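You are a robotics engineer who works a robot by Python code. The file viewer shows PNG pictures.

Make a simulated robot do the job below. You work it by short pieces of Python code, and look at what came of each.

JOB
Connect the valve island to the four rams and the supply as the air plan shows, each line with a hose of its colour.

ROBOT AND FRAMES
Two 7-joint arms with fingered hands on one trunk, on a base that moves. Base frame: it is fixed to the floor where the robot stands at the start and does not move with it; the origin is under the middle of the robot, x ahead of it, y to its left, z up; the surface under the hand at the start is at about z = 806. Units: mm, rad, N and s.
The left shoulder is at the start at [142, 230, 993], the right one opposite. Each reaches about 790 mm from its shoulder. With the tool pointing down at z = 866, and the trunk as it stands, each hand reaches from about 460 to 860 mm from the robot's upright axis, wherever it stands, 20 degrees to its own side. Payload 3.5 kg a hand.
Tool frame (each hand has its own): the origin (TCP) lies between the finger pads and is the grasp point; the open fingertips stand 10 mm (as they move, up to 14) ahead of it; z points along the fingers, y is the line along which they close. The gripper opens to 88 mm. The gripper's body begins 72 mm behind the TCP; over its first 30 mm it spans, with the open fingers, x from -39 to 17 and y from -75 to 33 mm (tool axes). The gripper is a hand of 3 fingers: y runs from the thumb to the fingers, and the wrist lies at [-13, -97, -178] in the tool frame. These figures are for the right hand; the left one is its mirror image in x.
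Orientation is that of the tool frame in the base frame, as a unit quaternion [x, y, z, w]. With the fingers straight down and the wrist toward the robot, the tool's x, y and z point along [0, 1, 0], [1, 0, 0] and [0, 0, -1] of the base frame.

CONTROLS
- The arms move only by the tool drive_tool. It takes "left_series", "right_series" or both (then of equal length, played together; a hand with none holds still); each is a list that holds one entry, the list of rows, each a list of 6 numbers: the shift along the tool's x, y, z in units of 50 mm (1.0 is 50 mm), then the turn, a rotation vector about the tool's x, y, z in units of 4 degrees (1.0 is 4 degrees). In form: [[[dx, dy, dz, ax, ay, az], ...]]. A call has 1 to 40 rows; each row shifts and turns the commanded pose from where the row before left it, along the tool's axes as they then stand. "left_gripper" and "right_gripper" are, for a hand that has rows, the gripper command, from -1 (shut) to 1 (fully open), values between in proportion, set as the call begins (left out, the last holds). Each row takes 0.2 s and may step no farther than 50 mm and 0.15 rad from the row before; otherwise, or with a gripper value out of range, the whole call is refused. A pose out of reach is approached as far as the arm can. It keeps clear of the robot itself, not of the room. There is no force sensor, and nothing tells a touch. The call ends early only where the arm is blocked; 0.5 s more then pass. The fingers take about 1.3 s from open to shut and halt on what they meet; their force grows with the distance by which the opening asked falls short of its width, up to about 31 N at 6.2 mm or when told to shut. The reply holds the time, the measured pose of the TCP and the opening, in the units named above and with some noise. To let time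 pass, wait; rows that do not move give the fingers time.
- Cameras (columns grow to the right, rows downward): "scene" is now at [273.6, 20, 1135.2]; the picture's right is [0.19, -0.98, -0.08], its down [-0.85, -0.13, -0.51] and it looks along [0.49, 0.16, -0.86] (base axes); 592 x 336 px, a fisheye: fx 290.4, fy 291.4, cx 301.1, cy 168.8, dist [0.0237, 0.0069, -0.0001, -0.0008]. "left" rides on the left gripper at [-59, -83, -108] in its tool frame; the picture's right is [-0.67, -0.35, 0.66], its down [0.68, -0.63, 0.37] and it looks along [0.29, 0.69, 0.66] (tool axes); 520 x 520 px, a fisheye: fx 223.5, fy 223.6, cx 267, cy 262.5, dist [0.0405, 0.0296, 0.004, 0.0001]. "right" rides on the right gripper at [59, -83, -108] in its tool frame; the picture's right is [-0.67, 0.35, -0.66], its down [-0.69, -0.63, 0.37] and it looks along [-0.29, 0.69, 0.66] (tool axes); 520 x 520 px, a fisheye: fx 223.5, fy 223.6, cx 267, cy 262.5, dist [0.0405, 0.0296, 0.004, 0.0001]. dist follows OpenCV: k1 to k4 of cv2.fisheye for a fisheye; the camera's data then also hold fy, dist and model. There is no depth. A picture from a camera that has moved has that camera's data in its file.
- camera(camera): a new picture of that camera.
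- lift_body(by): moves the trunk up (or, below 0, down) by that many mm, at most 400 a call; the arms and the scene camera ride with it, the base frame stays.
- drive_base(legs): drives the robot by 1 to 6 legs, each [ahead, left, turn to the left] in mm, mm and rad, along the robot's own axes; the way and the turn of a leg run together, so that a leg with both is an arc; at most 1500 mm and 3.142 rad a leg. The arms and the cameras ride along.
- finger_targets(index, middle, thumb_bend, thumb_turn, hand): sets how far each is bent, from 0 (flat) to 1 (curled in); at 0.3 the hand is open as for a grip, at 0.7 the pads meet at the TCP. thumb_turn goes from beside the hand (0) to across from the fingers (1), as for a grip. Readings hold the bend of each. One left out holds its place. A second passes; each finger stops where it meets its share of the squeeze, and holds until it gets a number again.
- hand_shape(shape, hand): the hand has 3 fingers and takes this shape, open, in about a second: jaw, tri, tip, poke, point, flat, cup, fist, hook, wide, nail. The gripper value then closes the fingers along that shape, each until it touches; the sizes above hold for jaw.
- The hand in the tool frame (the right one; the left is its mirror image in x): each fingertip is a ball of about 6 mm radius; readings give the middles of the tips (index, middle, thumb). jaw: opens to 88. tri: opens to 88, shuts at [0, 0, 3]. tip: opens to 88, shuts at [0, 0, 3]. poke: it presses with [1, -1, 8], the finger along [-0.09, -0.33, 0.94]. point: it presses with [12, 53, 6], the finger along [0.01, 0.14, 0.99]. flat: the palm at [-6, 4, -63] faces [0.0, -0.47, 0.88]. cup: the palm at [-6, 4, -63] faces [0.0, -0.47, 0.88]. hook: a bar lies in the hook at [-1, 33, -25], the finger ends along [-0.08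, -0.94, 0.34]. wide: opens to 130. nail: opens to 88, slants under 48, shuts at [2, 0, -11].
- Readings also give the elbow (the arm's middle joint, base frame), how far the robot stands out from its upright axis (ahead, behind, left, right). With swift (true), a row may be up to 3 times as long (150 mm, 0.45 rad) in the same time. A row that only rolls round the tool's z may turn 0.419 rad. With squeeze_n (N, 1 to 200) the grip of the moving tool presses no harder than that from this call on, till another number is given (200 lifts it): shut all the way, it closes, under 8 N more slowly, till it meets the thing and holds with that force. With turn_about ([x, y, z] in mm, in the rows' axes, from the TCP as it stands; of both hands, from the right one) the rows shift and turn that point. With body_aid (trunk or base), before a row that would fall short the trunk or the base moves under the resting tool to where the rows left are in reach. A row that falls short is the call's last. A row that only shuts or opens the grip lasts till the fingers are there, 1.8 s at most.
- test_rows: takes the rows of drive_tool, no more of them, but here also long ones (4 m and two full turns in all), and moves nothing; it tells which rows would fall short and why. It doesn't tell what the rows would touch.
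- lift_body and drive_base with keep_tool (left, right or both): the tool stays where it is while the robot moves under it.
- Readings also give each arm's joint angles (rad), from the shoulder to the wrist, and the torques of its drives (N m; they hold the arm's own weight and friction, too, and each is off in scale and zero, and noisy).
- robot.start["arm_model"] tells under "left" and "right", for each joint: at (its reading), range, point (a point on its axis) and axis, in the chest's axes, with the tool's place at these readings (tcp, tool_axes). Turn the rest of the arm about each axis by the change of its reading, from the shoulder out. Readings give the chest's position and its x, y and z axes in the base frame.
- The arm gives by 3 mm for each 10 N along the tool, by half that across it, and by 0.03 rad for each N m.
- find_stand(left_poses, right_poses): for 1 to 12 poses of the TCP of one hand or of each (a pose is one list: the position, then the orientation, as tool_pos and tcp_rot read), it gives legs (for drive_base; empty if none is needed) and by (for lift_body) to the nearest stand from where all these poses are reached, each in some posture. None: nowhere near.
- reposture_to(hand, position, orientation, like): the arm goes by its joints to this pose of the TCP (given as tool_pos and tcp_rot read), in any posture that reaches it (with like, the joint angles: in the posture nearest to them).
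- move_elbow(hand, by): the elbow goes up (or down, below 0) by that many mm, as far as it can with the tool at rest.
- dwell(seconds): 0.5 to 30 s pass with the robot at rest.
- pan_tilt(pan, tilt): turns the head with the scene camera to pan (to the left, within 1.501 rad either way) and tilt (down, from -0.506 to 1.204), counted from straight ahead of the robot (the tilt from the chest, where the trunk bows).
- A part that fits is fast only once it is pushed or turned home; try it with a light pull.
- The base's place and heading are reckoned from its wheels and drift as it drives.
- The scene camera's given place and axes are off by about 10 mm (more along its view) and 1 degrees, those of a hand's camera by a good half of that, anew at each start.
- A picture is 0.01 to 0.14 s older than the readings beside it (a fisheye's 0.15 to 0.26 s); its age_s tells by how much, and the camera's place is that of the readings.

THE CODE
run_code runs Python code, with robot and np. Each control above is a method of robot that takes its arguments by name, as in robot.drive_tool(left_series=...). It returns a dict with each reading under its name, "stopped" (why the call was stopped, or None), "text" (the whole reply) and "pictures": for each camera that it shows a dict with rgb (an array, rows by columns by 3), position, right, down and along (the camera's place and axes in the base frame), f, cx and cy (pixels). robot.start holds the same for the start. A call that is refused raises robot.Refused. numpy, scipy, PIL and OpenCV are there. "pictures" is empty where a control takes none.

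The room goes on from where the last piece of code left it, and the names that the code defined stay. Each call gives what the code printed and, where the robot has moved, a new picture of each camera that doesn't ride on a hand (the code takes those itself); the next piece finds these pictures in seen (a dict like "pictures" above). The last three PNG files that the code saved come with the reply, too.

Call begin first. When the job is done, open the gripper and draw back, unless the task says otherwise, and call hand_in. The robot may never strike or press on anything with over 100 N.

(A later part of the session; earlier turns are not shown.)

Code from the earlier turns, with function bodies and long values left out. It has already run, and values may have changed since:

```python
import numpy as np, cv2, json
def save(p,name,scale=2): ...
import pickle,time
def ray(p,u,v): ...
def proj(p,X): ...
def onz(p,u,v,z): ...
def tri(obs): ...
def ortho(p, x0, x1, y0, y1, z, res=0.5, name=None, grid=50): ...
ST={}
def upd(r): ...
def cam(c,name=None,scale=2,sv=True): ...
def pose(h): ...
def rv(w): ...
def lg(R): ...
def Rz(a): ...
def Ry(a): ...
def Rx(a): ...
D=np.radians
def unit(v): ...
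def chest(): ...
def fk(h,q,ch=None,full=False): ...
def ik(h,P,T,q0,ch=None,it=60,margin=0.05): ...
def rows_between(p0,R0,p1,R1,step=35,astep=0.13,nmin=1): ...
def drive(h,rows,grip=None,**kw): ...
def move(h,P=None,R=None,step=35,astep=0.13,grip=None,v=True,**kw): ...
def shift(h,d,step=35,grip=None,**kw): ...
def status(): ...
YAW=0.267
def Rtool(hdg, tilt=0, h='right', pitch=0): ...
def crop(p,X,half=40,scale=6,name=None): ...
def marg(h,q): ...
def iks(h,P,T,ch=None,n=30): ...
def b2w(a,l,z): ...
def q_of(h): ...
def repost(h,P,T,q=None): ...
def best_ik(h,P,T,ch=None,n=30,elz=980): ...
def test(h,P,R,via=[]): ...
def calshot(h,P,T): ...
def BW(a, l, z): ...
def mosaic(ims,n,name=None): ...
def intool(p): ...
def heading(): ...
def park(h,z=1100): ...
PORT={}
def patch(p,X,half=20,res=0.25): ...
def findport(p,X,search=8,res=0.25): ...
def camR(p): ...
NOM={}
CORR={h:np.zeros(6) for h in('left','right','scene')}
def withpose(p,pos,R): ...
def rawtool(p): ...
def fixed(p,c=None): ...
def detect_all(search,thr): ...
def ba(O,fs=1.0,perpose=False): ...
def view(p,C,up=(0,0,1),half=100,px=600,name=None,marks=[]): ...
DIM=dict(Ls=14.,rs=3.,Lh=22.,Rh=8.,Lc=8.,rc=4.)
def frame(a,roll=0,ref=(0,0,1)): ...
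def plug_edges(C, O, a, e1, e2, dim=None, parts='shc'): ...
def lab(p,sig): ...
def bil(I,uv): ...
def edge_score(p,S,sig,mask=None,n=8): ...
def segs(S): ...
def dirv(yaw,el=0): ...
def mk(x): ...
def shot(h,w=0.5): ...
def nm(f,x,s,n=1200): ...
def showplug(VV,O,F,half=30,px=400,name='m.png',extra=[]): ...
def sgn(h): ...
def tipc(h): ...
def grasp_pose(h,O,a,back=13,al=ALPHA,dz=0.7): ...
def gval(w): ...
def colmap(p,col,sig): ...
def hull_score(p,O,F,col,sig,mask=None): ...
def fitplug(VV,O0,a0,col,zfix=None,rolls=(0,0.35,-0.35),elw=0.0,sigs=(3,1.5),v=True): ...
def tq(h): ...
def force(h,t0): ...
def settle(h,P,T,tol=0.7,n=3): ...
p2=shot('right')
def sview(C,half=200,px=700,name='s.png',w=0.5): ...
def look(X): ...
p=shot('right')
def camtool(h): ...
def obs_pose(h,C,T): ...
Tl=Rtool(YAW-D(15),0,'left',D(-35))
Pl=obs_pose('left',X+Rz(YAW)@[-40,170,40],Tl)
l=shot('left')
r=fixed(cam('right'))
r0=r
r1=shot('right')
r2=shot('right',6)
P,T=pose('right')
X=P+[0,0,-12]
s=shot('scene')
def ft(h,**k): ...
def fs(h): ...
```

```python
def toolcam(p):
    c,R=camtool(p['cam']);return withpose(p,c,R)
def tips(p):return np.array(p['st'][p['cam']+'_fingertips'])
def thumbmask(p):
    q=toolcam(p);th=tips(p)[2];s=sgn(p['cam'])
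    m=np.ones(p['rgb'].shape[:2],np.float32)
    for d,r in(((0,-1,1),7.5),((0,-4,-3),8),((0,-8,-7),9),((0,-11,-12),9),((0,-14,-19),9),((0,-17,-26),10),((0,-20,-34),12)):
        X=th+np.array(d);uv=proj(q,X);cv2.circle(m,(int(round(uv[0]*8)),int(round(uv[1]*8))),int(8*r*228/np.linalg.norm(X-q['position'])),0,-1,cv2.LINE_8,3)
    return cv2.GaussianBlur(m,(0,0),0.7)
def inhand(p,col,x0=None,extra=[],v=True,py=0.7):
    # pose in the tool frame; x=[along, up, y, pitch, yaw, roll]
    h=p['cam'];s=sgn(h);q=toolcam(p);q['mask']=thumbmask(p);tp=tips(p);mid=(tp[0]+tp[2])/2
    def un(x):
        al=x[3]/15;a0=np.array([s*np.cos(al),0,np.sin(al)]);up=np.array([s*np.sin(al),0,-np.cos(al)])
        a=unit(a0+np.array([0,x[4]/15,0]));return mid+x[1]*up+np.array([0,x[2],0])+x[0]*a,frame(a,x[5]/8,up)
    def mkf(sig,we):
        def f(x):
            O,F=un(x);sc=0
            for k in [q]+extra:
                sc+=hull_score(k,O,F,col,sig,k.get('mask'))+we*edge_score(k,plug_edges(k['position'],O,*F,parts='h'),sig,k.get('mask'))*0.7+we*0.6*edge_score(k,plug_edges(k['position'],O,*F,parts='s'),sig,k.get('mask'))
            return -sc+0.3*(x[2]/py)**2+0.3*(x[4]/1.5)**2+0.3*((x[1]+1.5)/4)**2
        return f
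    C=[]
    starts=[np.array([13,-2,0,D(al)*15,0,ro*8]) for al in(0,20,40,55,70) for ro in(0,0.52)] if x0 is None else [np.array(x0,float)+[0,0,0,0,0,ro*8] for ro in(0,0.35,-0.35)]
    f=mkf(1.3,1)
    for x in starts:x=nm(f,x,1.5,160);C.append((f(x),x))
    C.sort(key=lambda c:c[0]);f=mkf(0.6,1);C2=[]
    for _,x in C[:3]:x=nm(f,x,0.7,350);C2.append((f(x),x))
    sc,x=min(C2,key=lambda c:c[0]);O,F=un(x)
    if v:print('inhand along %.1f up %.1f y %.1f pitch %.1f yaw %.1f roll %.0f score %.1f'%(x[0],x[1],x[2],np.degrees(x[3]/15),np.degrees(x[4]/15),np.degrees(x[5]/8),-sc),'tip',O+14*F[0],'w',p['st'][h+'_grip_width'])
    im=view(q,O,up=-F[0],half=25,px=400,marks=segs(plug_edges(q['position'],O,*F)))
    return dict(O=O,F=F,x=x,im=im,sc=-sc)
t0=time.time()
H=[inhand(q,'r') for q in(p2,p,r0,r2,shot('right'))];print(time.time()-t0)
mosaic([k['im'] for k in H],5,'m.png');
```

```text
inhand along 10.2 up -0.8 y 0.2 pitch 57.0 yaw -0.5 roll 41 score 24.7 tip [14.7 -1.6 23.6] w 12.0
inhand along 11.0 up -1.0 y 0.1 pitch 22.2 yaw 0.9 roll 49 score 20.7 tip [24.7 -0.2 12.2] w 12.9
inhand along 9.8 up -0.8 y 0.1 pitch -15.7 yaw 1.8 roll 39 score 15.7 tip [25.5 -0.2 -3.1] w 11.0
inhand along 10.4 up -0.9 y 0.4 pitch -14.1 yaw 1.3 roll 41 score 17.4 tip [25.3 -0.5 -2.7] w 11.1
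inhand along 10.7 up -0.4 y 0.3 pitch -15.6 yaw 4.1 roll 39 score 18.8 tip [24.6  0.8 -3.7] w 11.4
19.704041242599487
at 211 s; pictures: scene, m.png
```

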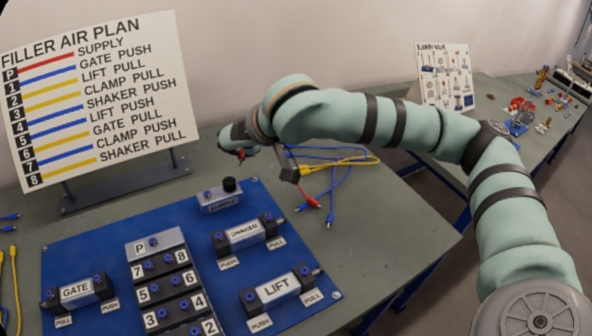

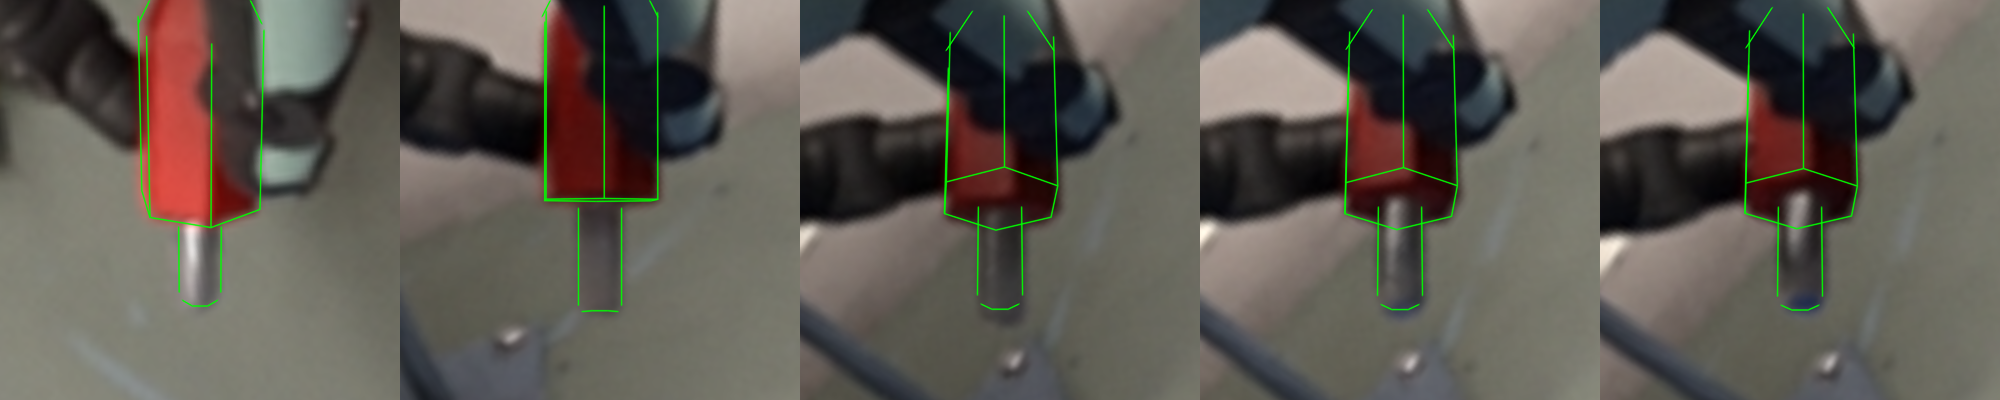

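```python
look([560,-340,810])
move('right',[600,-260,950],Rtool(YAW+D(25),D(-10)),step=20,astep=0.1)
move('right',[545,-320,880],Rtool(YAW+D(5),D(0)),step=20,astep=0.1)
q=shot('right');h_=inhand(q,'r',H[-1]['x'])
s=fixed(cam('scene'));mosaic([view(s,[560,-380,830],half=230,px=800),cv2.resize(q['rgb'],(800,800))],2,'m.png');status()
```

```text
right at [ 598.7 -260.7  949.6] err [-1.3 -0.7 -0.4] ang 0.2
right at [ 544.9 -318.8  880.2] err [-0.1  1.2  0.2] ang 0.1
inhand along 11.8 up -0.5 y 0.3 pitch -27.6 yaw -2.5 roll 30 score 21.7 tip [24.  -1.9 -8.9] w 11.4
clock 218.1; robot x, y, heading [50.0, -93.9, 0.261]; chest position [74.8, -84.2, 1116.7]; trunk travel left (down, up) [-194.0, 260.0]; stands out [495.0, 251.0, 586.0, 604.0]; 
left [397.5, 268.4, 1081.5] [0.719, 0.695, -0.003, 0.0] w 80.8 q [1.44, 1.77, -0.81, 2.293, 2.035, -1.401, 1.121] el [66.0, 446.3, 1213.3]
right [545.0, -318.8, 880.5] [0.569, 0.822, 0.0, 0.001] w 11.4 q [0.744, 1.866, -0.93, 2.335, 1.086, -0.789, 1.311] el [303.8, -569.5, 1189.6]
at 220 s; pictures: scene, m.png
```

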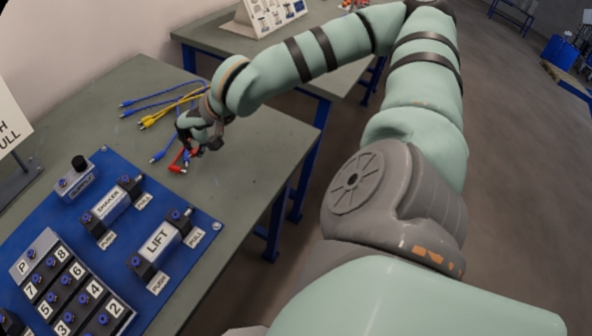

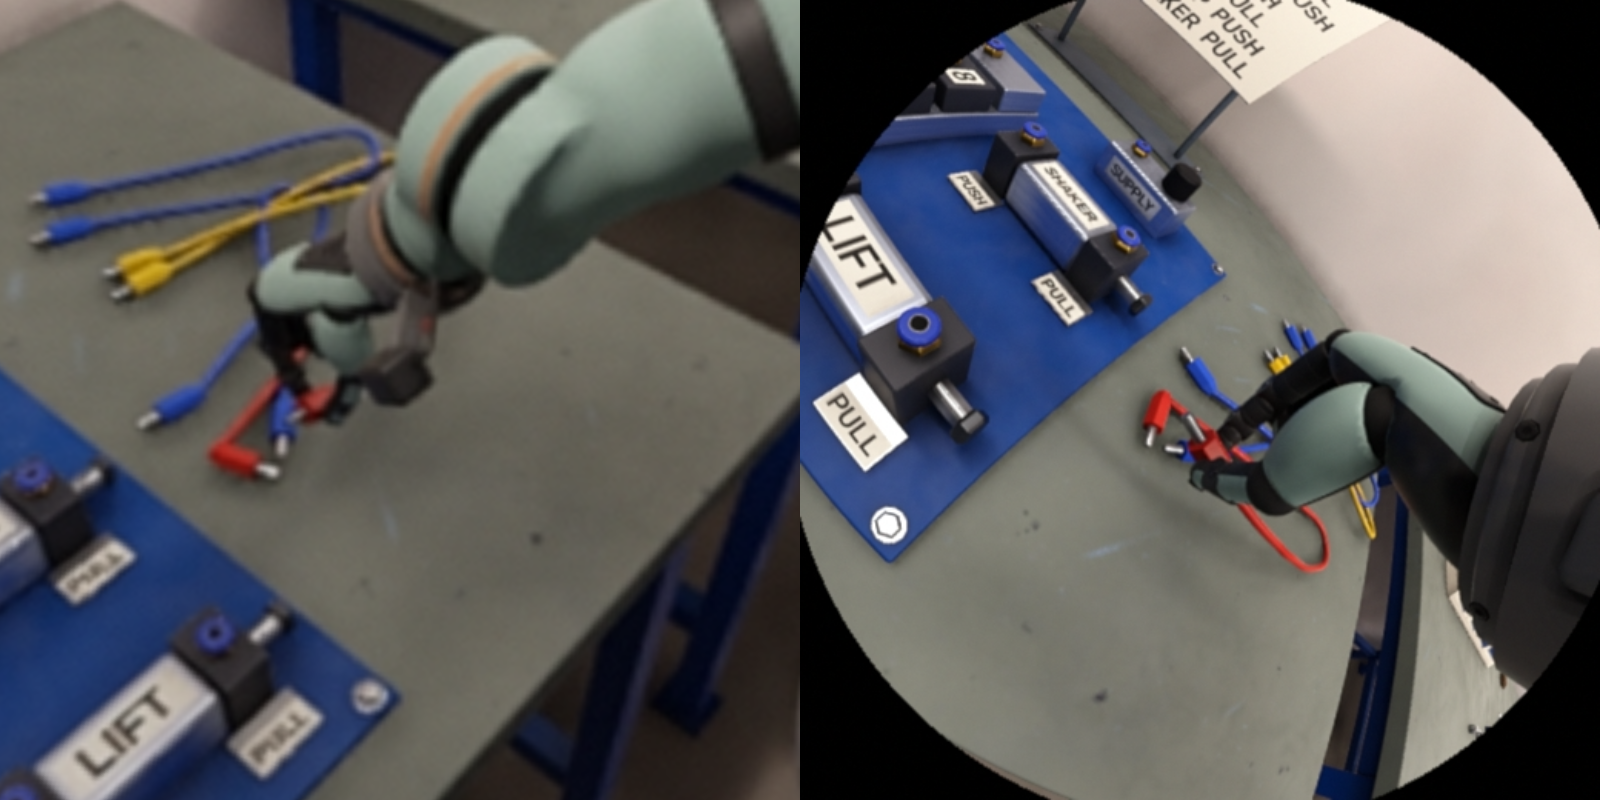

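```python
move('right',[490,-345,840],Rtool(YAW+D(5),D(0)),step=15)
move('right',[490,-345,815],Rtool(YAW+D(5),D(0)),step=6)
move('right',[490,-345,813],Rtool(YAW+D(5),D(0)),step=6)
drive('right',[[0]*6],-0.45)
shift('right',[0,0,50],step=15)
upd(robot.hand_shape(shape='jaw',hand='right'))
upd(robot.drive_base(legs=[[-60,0,0]]))
move('right',[540,-345,870],Rtool(YAW+D(10),D(20),'right',D(-10)),grip=-0.45);v1=shot('right')
move('right',[545,-355,860],Rtool(YAW+D(15),D(50),'right',D(-6)));v2=shot('right')
mosaic([ortho(q,400,660,-520,-240,809,0.4,grid=20) for q in(v1,v2)],2,'m.png');status()
```

```text
right at [ 492.1 -344.7  838.6] err [ 2.1  0.3 -1.4] ang 0.3
right at [ 487.8 -346.8  814. ] err [-2.2 -1.8 -1. ] ang 0.2
right at [ 490.6 -344.2  814.1] err [0.6 0.8 1.1] ang 0.4
right at [ 541.1 -344.9  869.9] err [ 1.1  0.1 -0.1] ang 0.1
right at [ 544.8 -355.3  859.1] err [-0.2 -0.3 -0.9] ang 0.3
clock 234.5; robot x, y, heading [-8.7, -109.1, 0.262]; chest position [16.5, -100.8, 1116.5]; trunk travel left (down, up) [-195.0, 259.0]; stands out [524.0, 247.0, 586.0, 609.0]; 
left [341.6, 253.4, 1081.2] [0.719, 0.695, -0.003, 0.0] w 80.8 q [1.438, 1.77, -0.81, 2.293, 2.032, -1.4, 1.121] el [6.6, 431.2, 1214.2]
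right [543.8, -355.8, 859.5] [0.429, 0.797, 0.252, -0.344] w 23.4 q [0.288, 1.347, -0.347, 1.426, 2.873, -1.115, -0.265] el [249.9, -583.2, 1038.3]
at 234 s; pictures: scene, m.png
```

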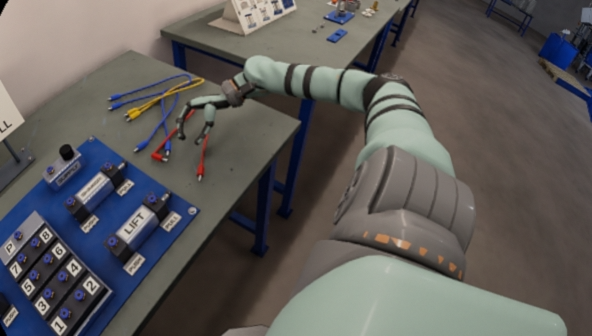

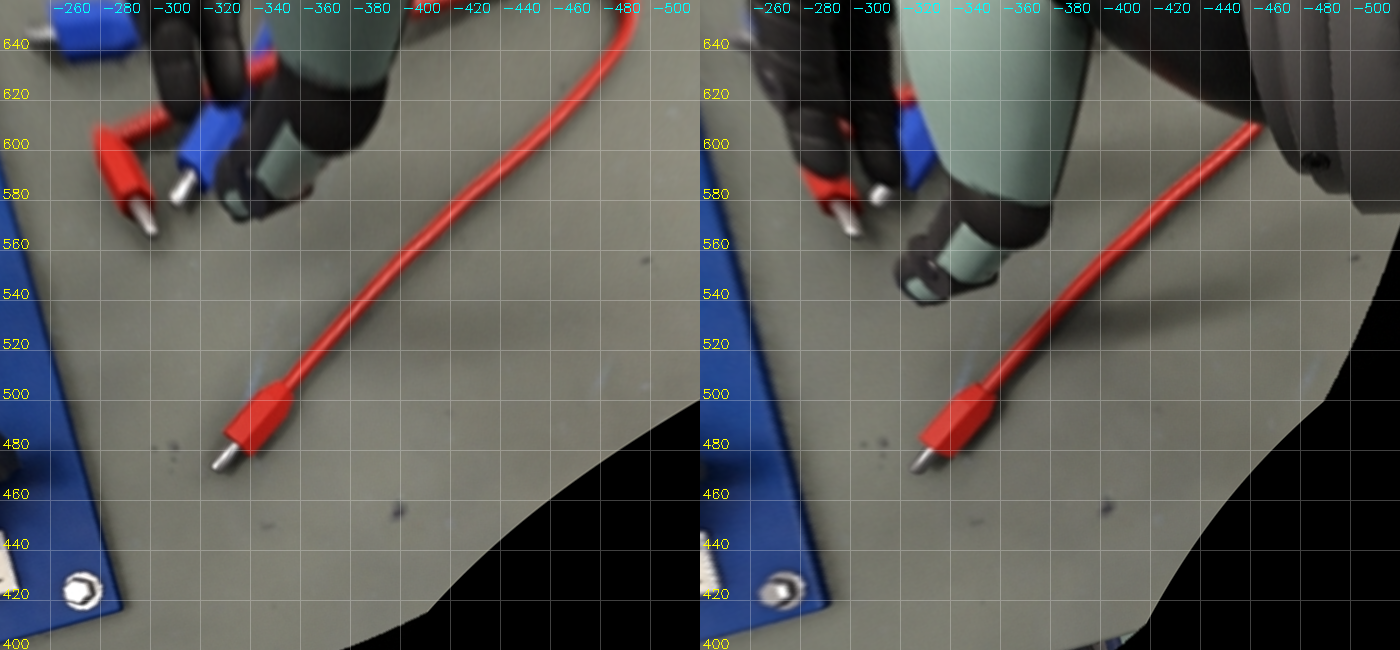

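```python
O,F=fitplug([v1,v2],[484,-336,809],dirv(D(137)),'r')
showplug([v1,v2],O,F)
EDGE=-86.
def w2b(X):return Rz(-YAW)@(np.array([X[0],X[1],0.])-[PORT['1'][0],PORT['1'][1],0])
def bw(a,l,z):return np.r_[(PORT['1']+Rz(YAW)@[a,l,0])[:2],z]
def chest_at(x,y,t):
    x0,y0,t0=ST['robot x, y, heading'];c,C=chest();R=Rz(t-t0)
    return np.array([x,y,0])+R@(c-[x0,y0,0]),R@C
def ik_el(h,P,T,q0,ch,elz):
    # IK with the elbow drawn toward a height
    q,e=ik(h,P,T,q0,ch,it=40)
    for i in range(3):
        if e>3e-3:return q,e
        p,R,pts,axs=fk(h,q,ch,True);J=np.vstack([np.cross(axs,p-pts).T/300,axs.T]);n=np.linalg.svd(J)[2][-1]
        g=(np.cross(axs[:3],pts[3]-pts[:3]).T@n[:3])[2]
        if abs(elz-pts[3][2])<15 or abs(g)<5:break
        q1,e1=ik(h,P,T,q+n*np.clip((elz-pts[3][2])/g,-0.6,0.6),ch,it=15)
        if e1>3e-3:break
        q,e=q1,e1
    return q,e
SEED=[0.9,1.1,-0.7,1.7,1.6,-1.2,0.5]
def comfort(h,poses,ch):
    q=np.array(SEED);c=0;Q=[]
    for P,T in poses:
        q,e=ik_el(h,P,T,q,ch,P[2]+200)
        if e>3e-3:return 99,None
        m=marg(h,q);c=max(c,np.sum(np.maximum(0,0.8-m)**2)*3+3*max(0,q[5]+0.75)**2+2*max(0,1.2-q[3])**2+max(0,P[2]+130-fk(h,q,ch,True)[2][3][2])/60);Q.append(q)
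    return c,Q
def plan_stand(h,poses,hs=(-35,-18,0,18,35),wd=0.5,dmin=300,v=True):
    x0,y0,t0=ST['robot x, y, heading'];P=np.mean([p for p,T in poses],0);C=[];s=sgn(h)
    cand=[(x0,y0,t0)]
    for hd in hs:
        t=YAW+D(hd)
        for ah in(440,520,600):
            for lat in(-330,-200,-70,60):
                b=P-Rz(t)@[ah,s*lat,0]
                if EDGE-w2b(b)[0]>=dmin+abs(hd)*1.3:cand.append((b[0],b[1],t))
    for x,y,t in cand:
        c,Q=comfort(h,poses,chest_at(x,y,t))
        if Q is not None:C.append((c+wd*(np.hypot(x-x0,y-y0)/1000+abs(t-t0)*0.4),c,(x,y,t),Q))
    C.sort(key=lambda c:c[0])
    if v:
        for c in C[:3]:print('%.2f %.2f'%c[:2],w2b(c[2])[:2],'hd %.0f'%np.degrees(c[2][2]-YAW),[np.round(q,1).tolist() for q in c[3]])
    return C[0][2:] if C else None
def goto(x,y,t,**kw):
    x0,y0,t0=ST['robot x, y, heading'];d=Rz(-t0)@[x-x0,y-y0,0];dt=t-t0
    if np.hypot(d[0],d[1])<5 and abs(dt)<0.01:return
    if abs(dt)>1e-3:
        A=np.array([[np.sin(dt),-(1-np.cos(dt))],[1-np.cos(dt),np.sin(dt)]])/dt;d=np.linalg.solve(A,d[:2])
    upd(robot.drive_base(legs=[[float(d[0]),float(d[1]),float(dt)]],**kw));print('base',ST['robot x, y, heading'],'want',np.round([x,y,t],2).tolist())
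ALPHA=D(50);TIPC=np.array([1.5,0,2.5])
def grasp_pose(h,O,a,back=12,al=None,dz=2.5,pitch=D(-6)):
    a=unit(a);yaw=np.arctan2(a[1],a[0])
    T=Rtool(yaw-sgn(h)*np.pi/2,al or ALPHA,h,pitch)
    return O-back*a+[0,0,dz]-T@tipc(h),T
Pg,Tg=grasp_pose('right',O,F[0])
t0=time.time();st=plan_stand('right',[(Pg,Tg)]);print(time.time()-t0,w2b(ST['robot x, y, heading']))
for hd in(30,60,90):
    print('ins',hd);plan_stand('right',[(PORT['SUP']+[0,0,25],Rtool(YAW+D(hd),D(-40)))],hs=(-18,0,18))
```

```text
fit [ 482.5 -334.3  807.3] yaw 136.6 el -2.8 roll 18 score 34.2
0.70 0.55 [-426.1 -316.2] hd 0 [[0.9, 1.1, -1.2, 1.8, 2.3, -0.4, -0.0]]
0.75 0.53 [-466.4 -331.9] hd 18 [[0.4, 1.2, -0.6, 1.9, 2.2, -0.4, 0.0]]
0.80 0.58 [-506.1 -446.2] hd 0 [[1.2, 0.6, -1.3, 1.4, 2.2, -0.4, 0.1]]
0.5677883625030518 [-408.1  -26.6    0. ]
ins 30
0.00 0.00 [-408.1  -26.6] hd -0 [[1.5, 0.6, -1.4, 1.3, 0.9, -1.3, 0.9]]
ins 60
0.00 0.00 [-408.1  -26.6] hd -0 [[1.4, 0.8, -1.3, 1.4, 1.0, -0.8, 0.2]]
ins 90
0.08 0.08 [-408.1  -26.6] hd -0 [[1.4, 0.9, -1.3, 1.2, 2.0, -0.6, -1.2]]
at 234 s; pictures: m.png
```

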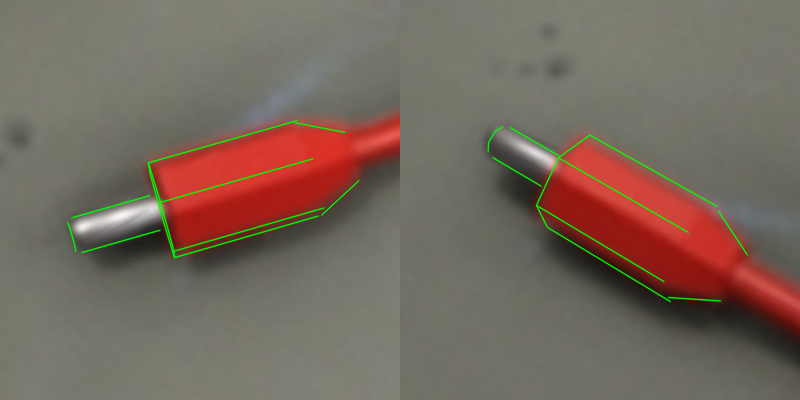

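```python
move('right',b2w(500,-150,980),Rtool(YAW+D(25),D(20),'right'),v=False)
goto(*st[0])
look(Pg)
def survey(h,O,a,offs=((55,0,45,-25),(50,5,25,0))):
    Pg,Tg=grasp_pose(h,O,a);y=unit(Tg[:,1]*[1,1,0]);VV=[]
    for dy,da,dz,dt in offs:
        move(h,Pg+dy*y+da*unit(a)+[0,0,dz],Tg@Ry(sgn(h)*D(dt)),v=False);VV.append(shot(h))
    return VV
VV=survey('right',O,F[0]);status()
O,F=fitplug(VV,O,F[0],'r');showplug(VV,O,F);
```

```text
base [51.0, -392.7, 0.268] want [50.35, -393.1, 0.27]
clock 247.6; robot x, y, heading [51.0, -392.4, 0.268]; chest position [76.6, -382.9, 1118.3]; trunk travel left (down, up) [-197.0, 258.0]; stands out [540.0, 249.0, 587.0, 497.0]; 
left [396.0, -27.1, 1080.0] [0.717, 0.697, -0.003, 0.001] w 80.8 q [1.435, 1.77, -0.812, 2.295, 2.028, -1.396, 1.121] el [61.9, 148.4, 1216.3]
right [523.0, -303.1, 833.3] [0.315, 0.847, 0.201, -0.377] w 23.4 q [0.766, 0.833, -0.796, 1.733, 1.897, -0.714, 0.374] el [406.5, -726.4, 948.7]
fit [ 482.5 -335.1  808.8] yaw 137.0 el -4.0 roll 0 score 34.5
at 248 s; pictures: scene, m.png
```

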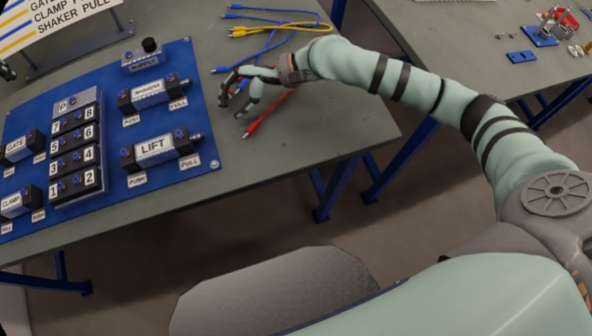

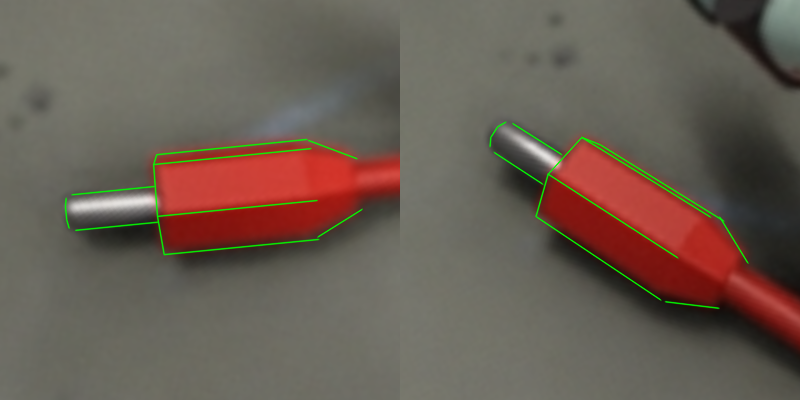

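```python
def descend(h,Pg,Tg,v=True):
    move(h,Pg+[0,0,8],Tg,step=8,v=False);move(h,Pg+[0,0,4],Tg,step=4,v=False);t0=tq(h)
    move(h,Pg+[0,0,1.5],Tg,step=4,v=False);move(h,Pg,Tg,step=4,v=False)
    if v:print('down err',pose(h)[0]-Pg,'F',force(h,t0),ST[h+'_fingertips'])
Pg,Tg=grasp_pose('right',O,F[0],dz=1.5)
move('right',Pg+[0,0,25],Tg,v=False)
ft('right',middle=0.08);ft('right',middle=0.08);fs('right')
descend('right',Pg,Tg)
a0=shot('right')
ft('right',index=0.75,thumb_bend=0.75);fs('right')
a1=shot('right')
shift('right',[0,0,12],step=6);fs('right')
a2=shot('right',0)
ft('right',middle=0.75);fs('right');ft('right',middle=0.75);fs('right')
a3=shot('right')
mosaic([view(toolcam(q),[0,0,0],up=(0,-1,-1),half=40,px=450) for q in(a0,a1,a2,a3)],4,'m.png');
```

```text
right w 21.7 [0.59, 0.08, 0.51, 1.0] [[4.8, 18.8, 4.0], [-9.5, 79.5, -7.8], [0.4, -18.9, 1.7]]
down err [0.1 0.1 1. ] F [-0.3  2.2 -1.5] [[4.8, 18.8, 4.0], [-9.5, 79.5, -7.8], [0.4, -18.9, 1.7]]
right w 4.7 [0.76, 0.08, 0.6, 1.0] [[4.7, -5.0, -4.4], [-9.5, 79.5, -7.8], [0.0, -23.7, 4.1]]
right w 0.0 [0.75, 0.08, 0.64, 1.0] [[4.2, -3.6, -2.8], [-9.5, 79.5, -7.8], [-0.1, -14.5, 2.1]]
right w 0.0 [0.75, 0.64, 0.63, 1.0] [[4.9, -2.8, -3.4], [-9.0, 12.7, 4.2], [1.2, -13.2, 0.9]]
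right w 0.0 [0.75, 0.76, 0.66, 1.0] [[4.9, -2.8, -3.4], [-8.9, -4.2, -5.9], [1.0, -12.6, 2.7]]
at 262 s; pictures: scene, m.png
```

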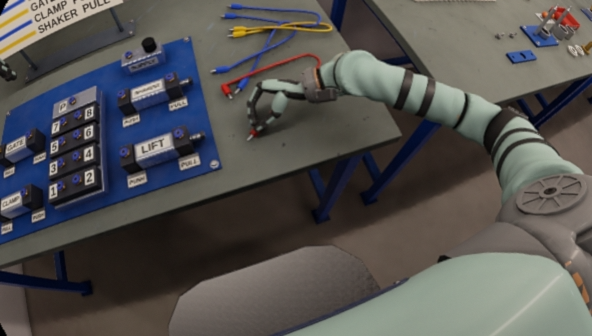

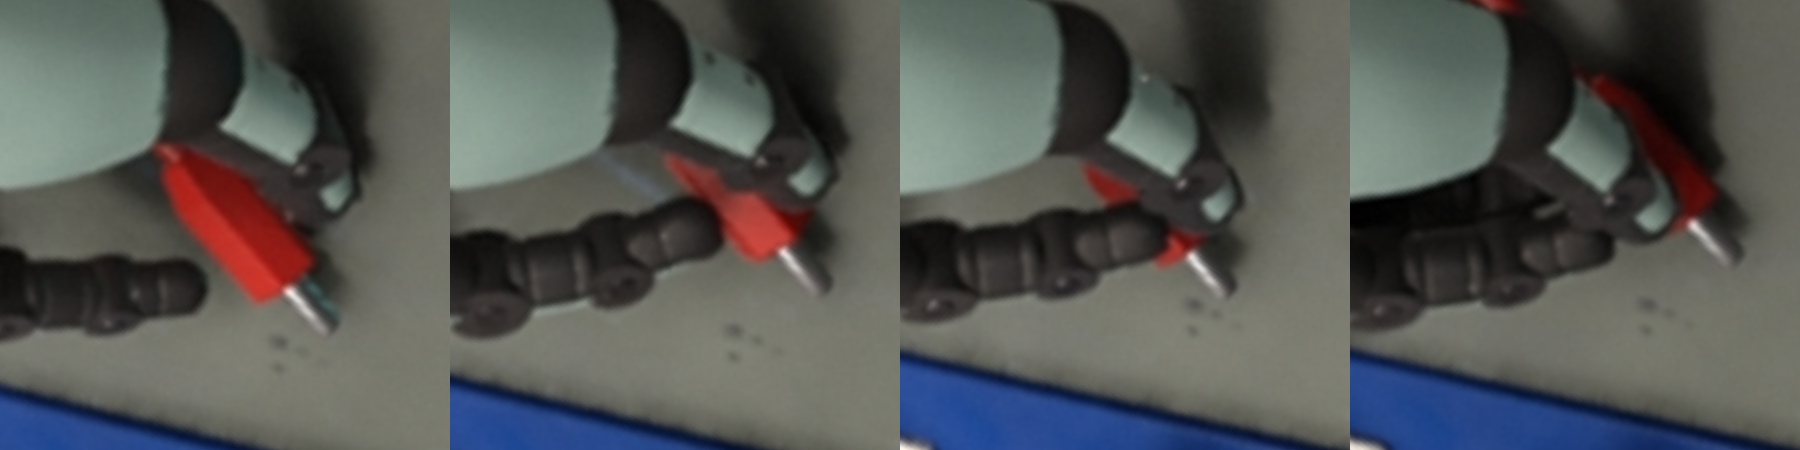

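```python
shift('right',[0,0,25],step=15);drive('right',[[0]*6],-0.45)
VV=survey('right',O,F[0])
O,F=fitplug(VV,O+[-6,-8,0],F[0],'r');ims=showplug(VV,O,F,name=None)
Pg,Tg=grasp_pose('right',O,F[0],dz=0,pitch=0);Pg[2]=810.8
move('right',Pg+[0,0,25],Tg,v=False)
ft('right',middle=0.0);ft('right',middle=0.0);fs('right')
descend('right',Pg,Tg)
a0=shot('right')
def hv(q):return view(toolcam(q),[0,0,0],up=(sgn(q['cam'])*0.77,0,-0.64),half=35,px=400)
mosaic(ims+[hv(a0)],3,'m.png');
```

```text
fit [ 476.6 -343.7  808.2] yaw 141.4 el 1.9 roll -1 score 33.6
right w 21.6 [0.59, 0.0, 0.6, 1.0] [[5.1, 18.2, 4.2], [-9.6, 89.3, -15.8], [-0.4, -19.1, 3.6]]
down err [ 0.5  0.6 -1.6] F [ 1.   2.  -0.9] [[5.1, 18.2, 4.2], [-9.6, 89.3, -15.8], [-0.4, -19.1, 3.6]]
at 278 s; pictures: scene, m.png
```

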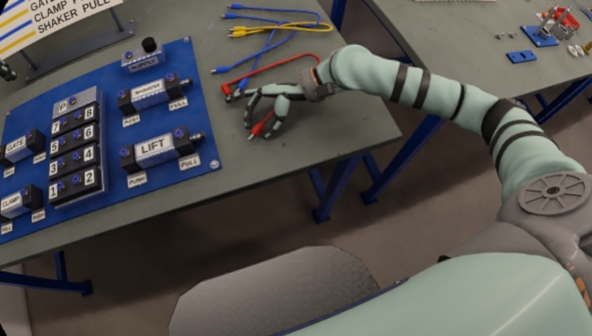

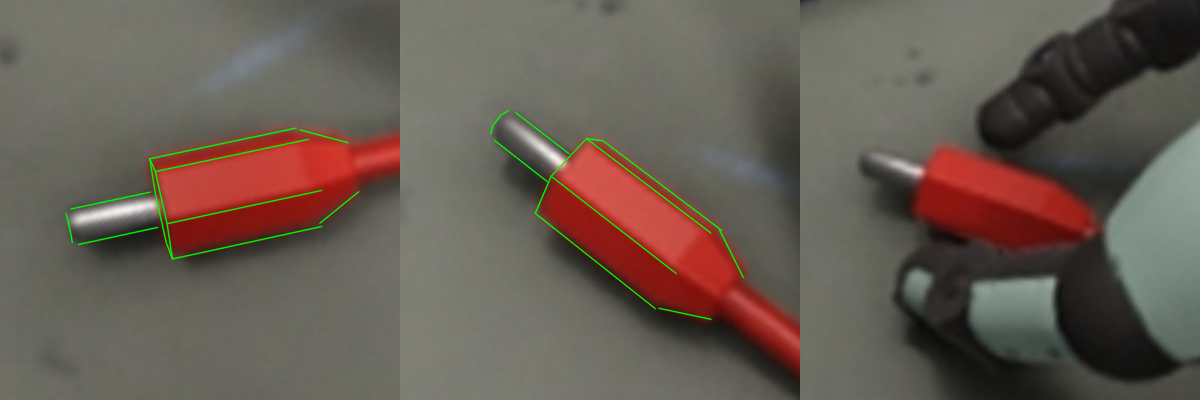

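```python
t0=tq('right');f0=np.array(ST['right_fingertips'])
for i in range(4):
    shift('right',[0,0,-1.3]);f=np.array(ST['right_fingertips']);print(pose('right')[0],force('right',t0),(f-f0).tolist())
    if np.abs(f-f0).max()>0.5:break
ft('right',index=0.69,thumb_bend=0.71);fs('right')
a1=shot('right')
shift('right',[0,0,12],step=6);fs('right')
a2=shot('right',0)
mosaic([hv(q) for q in(a1,a2)],2,'m.png');
```

```text
[ 487.5 -354.1  809.6] [-0.4  1.  -2. ] [[0.0, 0.0, 0.0], [0.0, 0.0, 0.0], [0.4, 0.40000000000000213, -0.7000000000000002]]
right w 6.6 [0.64, 0.0, 0.72, 1.0] [[5.9, 10.9, 4.0], [-9.6, 89.3, -15.8], [2.2, -9.6, 4.6]]
right w 5.9 [0.65, 0.0, 0.72, 1.0] [[6.1, 9.7, 4.4], [-9.6, 89.3, -15.8], [0.1, -10.4, 3.8]]
at 283 s; pictures: scene, m.png
```

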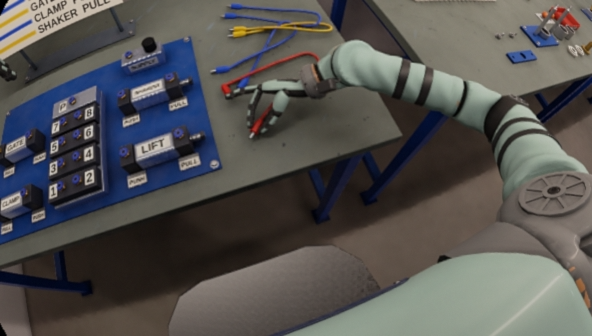

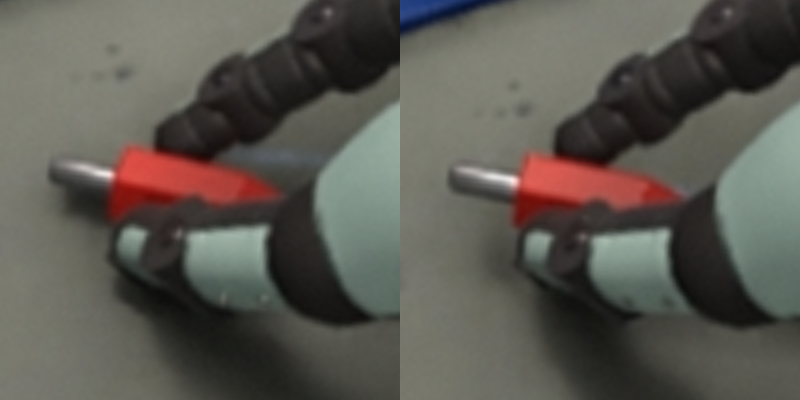

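```python
ft('right',middle=0.69);fs('right');a3=shot('right',0);ft('right',middle=0.69);fs('right')
a4=shot('right')
DIM['Ls']=14.5
H=[inhand(q,'r',[12,-2,0,D(50)*15,0,0]) for q in(a1,a2,a4)]
mosaic([hv(a3),hv(a4)]+[k['im'] for k in H],5,'m.png');
```

```text
right w 4.6 [0.66, 0.51, 0.73, 1.0] [[6.4, 9.1, 4.1], [-9.9, 24.3, 8.2], [0.6, -9.4, 4.4]]
right w 3.9 [0.69, 0.69, 0.7, 1.0] [[5.6, 7.2, 3.3], [-9.8, 6.1, 4.2], [3.1, -13.0, 3.9]]
inhand along 7.5 up -0.3 y 0.3 pitch 55.2 yaw 4.3 roll -17 score 22.3 tip [16.7  1.  21.8] w 6.3
inhand along 9.0 up -2.3 y 0.1 pitch 54.2 yaw -5.9 roll 41 score 22.6 tip [14.6 -2.6 24. ] w 5.9
inhand along 9.3 up -4.4 y -0.0 pitch 58.8 yaw 5.8 roll -4 score 16.4 tip [12.8 -0.2 26.1] w 4.0
at 287 s; pictures: scene, m.png
```

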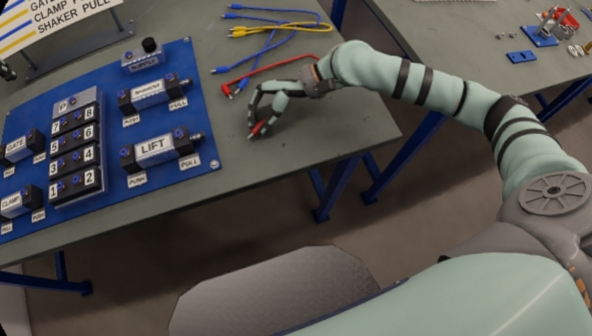

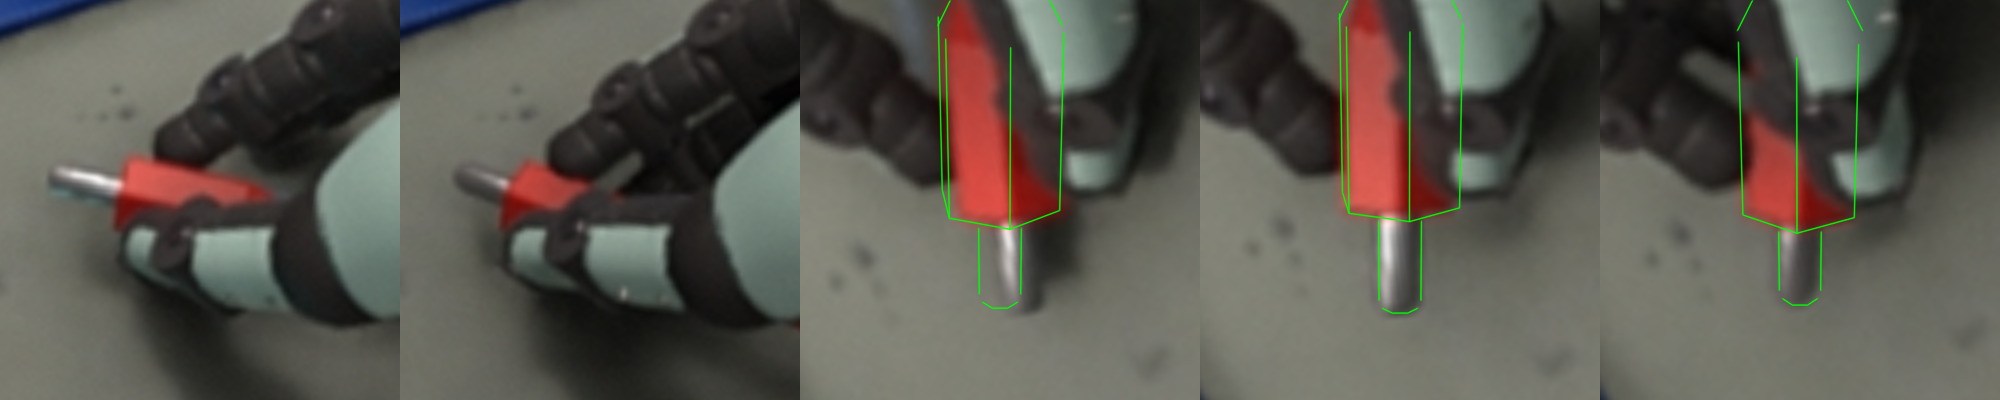

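```python
S=[a4]
shift('right',[0,10,90],step=20);S.append(shot('right'));fs('right')
move('right',[560,-250,960],Rtool(YAW+D(45),D(-35)),step=30,astep=0.13);S.append(shot('right'));fs('right');print(ST['clock'])
S.append(shot('right',3));fs('right')
S.append(shot('right',6));fs('right')
mosaic([hv(q) for q in S],5,'m.png');save(S[-1],'h.png',1.5)
```

```text
right w 3.9 [0.7, 0.69, 0.7, 1.0] [[6.7, 6.4, 3.8], [-9.8, 6.1, 4.2], [2.4, -11.5, 4.2]]
right at [ 559.6 -250.   959.7] err [-0.4  0.  -0.3] ang 0.7
right w 1.9 [0.71, 0.67, 0.7, 1.0] [[5.7, 4.7, 2.5], [-10.1, 7.0, 4.1], [2.3, -11.1, 3.6]]
295.4
right w 0.0 [0.71, 0.67, 0.7, 1.0] [[6.6, 3.9, 1.3], [-10.4, 8.5, 4.8], [2.4, -9.7, 3.8]]
right w 0.0 [0.71, 0.72, 0.7, 1.0] [[6.6, 3.9, 1.3], [-9.7, 2.1, 1.9], [1.1, -3.7, 2.9]]
at 304 s; pictures: scene, m.png, h.png
```

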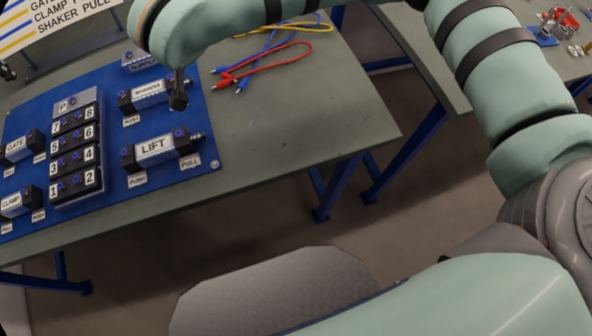

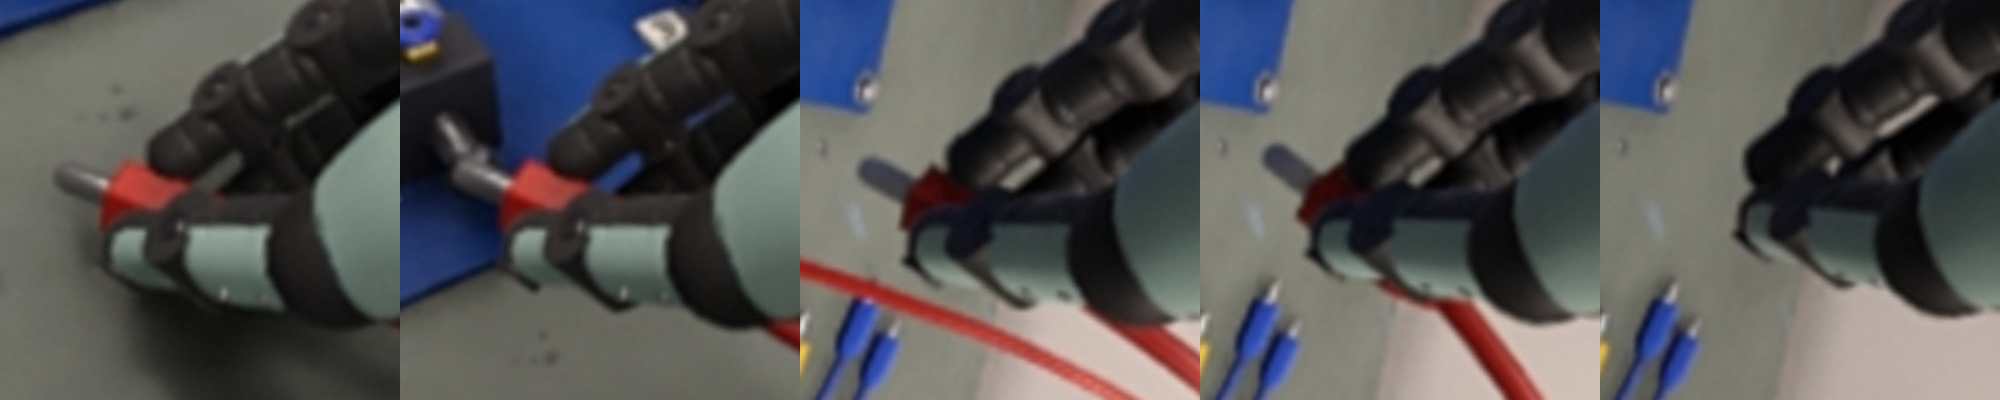

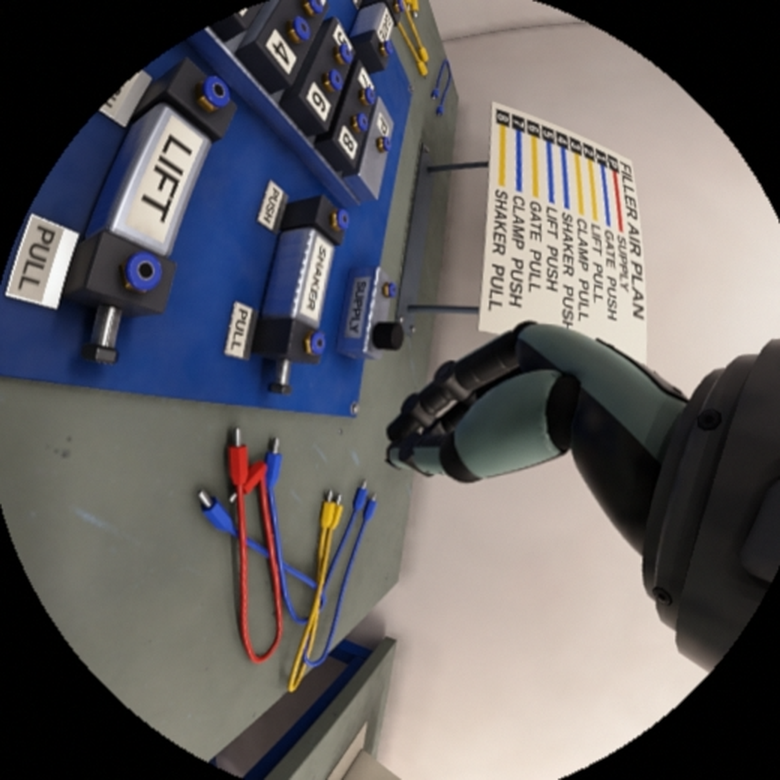

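```python
drive('right',[[0]*6],-0.45)
move('right',[660,-290,900],Rtool(YAW+D(25),0,'right',D(-20)),v=False);v1=shot('right')
move('right',[680,-340,870],Rtool(YAW+D(10),D(15),'right',D(-20)),v=False);v2=shot('right')
mosaic([ortho(q,520,720,-420,-220,808,0.28,grid=20) for q in(v1,v2)],2,'m.png');
```

```text
at 311 s; pictures: scene, m.png
```

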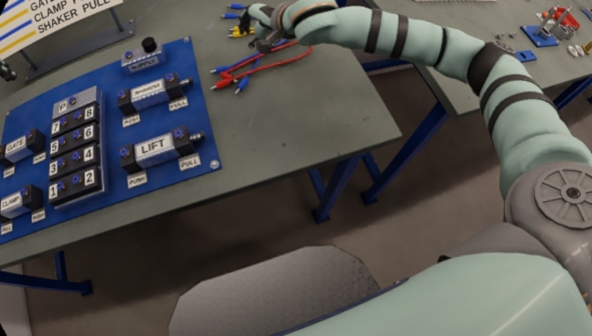

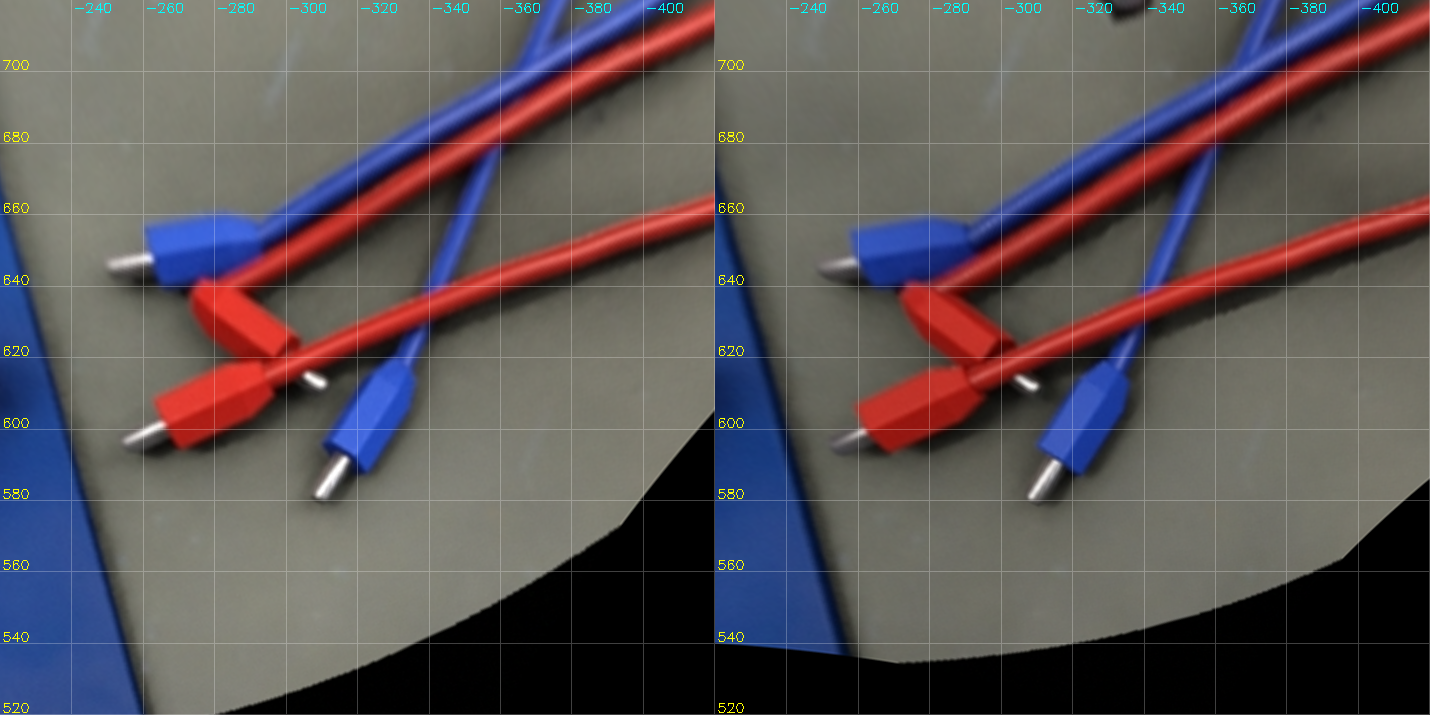

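```python
O,F=fitplug([v1,v2],[601,-264,808],dirv(D(110)),'r');ims=showplug([v1,v2],O,F,name=None)
upd(robot.hand_shape(shape='tip',hand='right'))
Pg,Tg=grasp_pose('right',O,F[0],back=9,al=D(25),dz=0.5,pitch=0)
move('right',Pg+[0,0,35],Tg,v=False,grip=-0.48)
descend('right',Pg,Tg);a0=shot('right')
drive('right',[[0]*6],-1);fs('right')
shift('right',[0,0,25],step=12);a1=shot('right',0)
move('right',[500,-350,835],Rtool(YAW+D(20),D(25)),step=25,v=False)
move('right',[500,-350,811.5],step=8,v=False)
drive('right',[[0]*6],-0.45);shift('right',[0,0,40],step=15)
upd(robot.hand_shape(shape='jaw',hand='right'));drive('right',[[0]*6],-0.45)
a=dirv(YAW+D(110));VV=survey('right',np.array([500,-350,808])+9*a,a)
O,F=fitplug(VV,np.array([500,-350,808])+9*a,a,'r');ims+=showplug(VV,O,F,name=None)
mosaic(ims[:2]+[hv(a0),hv(a1)]+ims[2:],3,'m.png');
```

```text
fit [ 598.6 -268.9  812.3] yaw 111.6 el -5.2 roll 7 score 33.5
down err [-1.3  0.5  1.5] F [-0.4  0.  -0.3] [[-0.5, 16.3, 3.1], [-7.4, -2.3, -38.7], [0.2, -18.1, 1.7]]
right w 9.7 [0.7, 0.94, 0.65, 1.0] [[1.4, 7.3, 2.1], [-6.9, -2.8, -40.5], [0.9, -8.7, 2.6]]
fit [ 502.5 -346.4  807.2] yaw 119.2 el -22.2 roll -14 score 0.7
at 332 s; pictures: scene, m.png
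```

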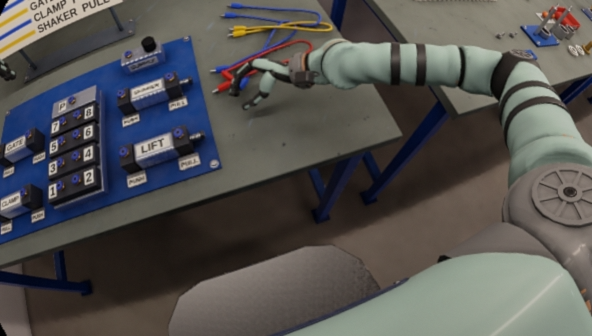

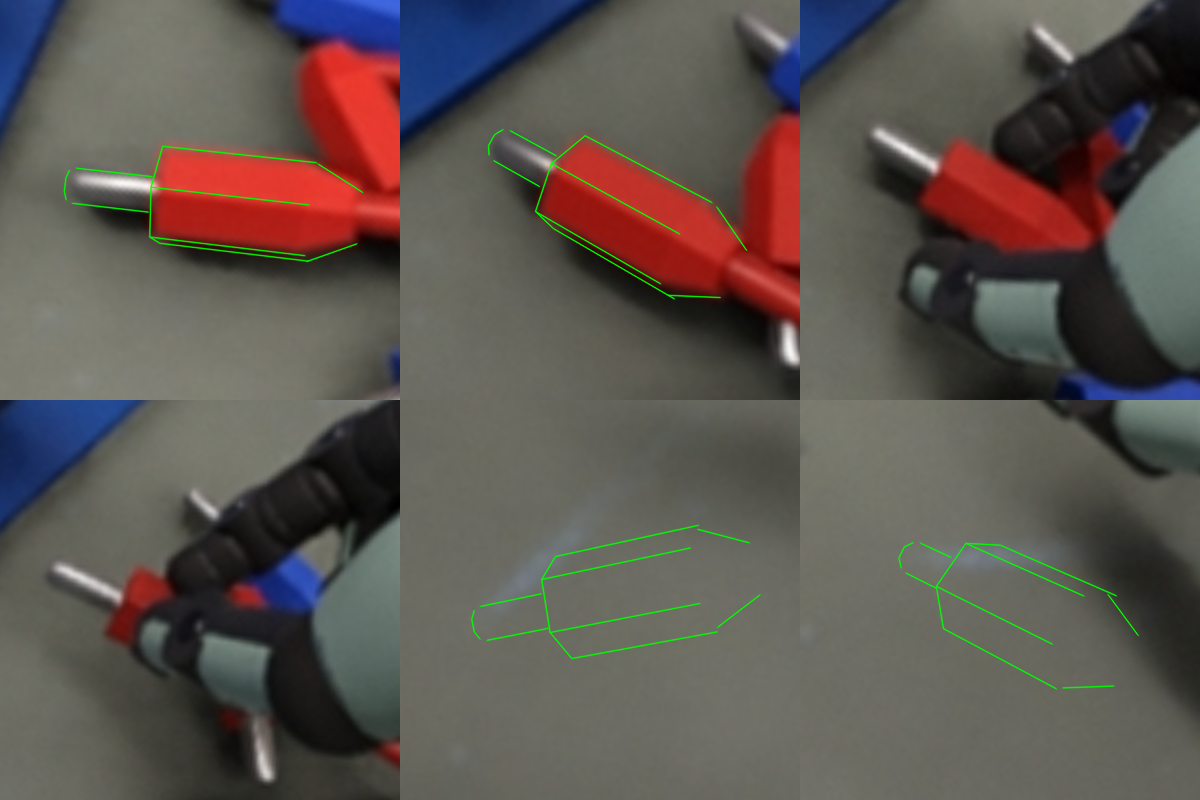

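```python
move('right',[660,-290,890],Rtool(YAW+D(25),0,'right',D(-20)),v=False);v1=shot('right')
move('right',[650,-270,845],Rtool(YAW+D(10),D(45),'right',D(0)),v=False);v2=shot('right')
mosaic([ortho(q,520,720,-420,-220,808,0.33,grid=20) for q in(v1,v2)],2,'m.png');
```

```text
at 339 s; pictures: scene, m.png
```

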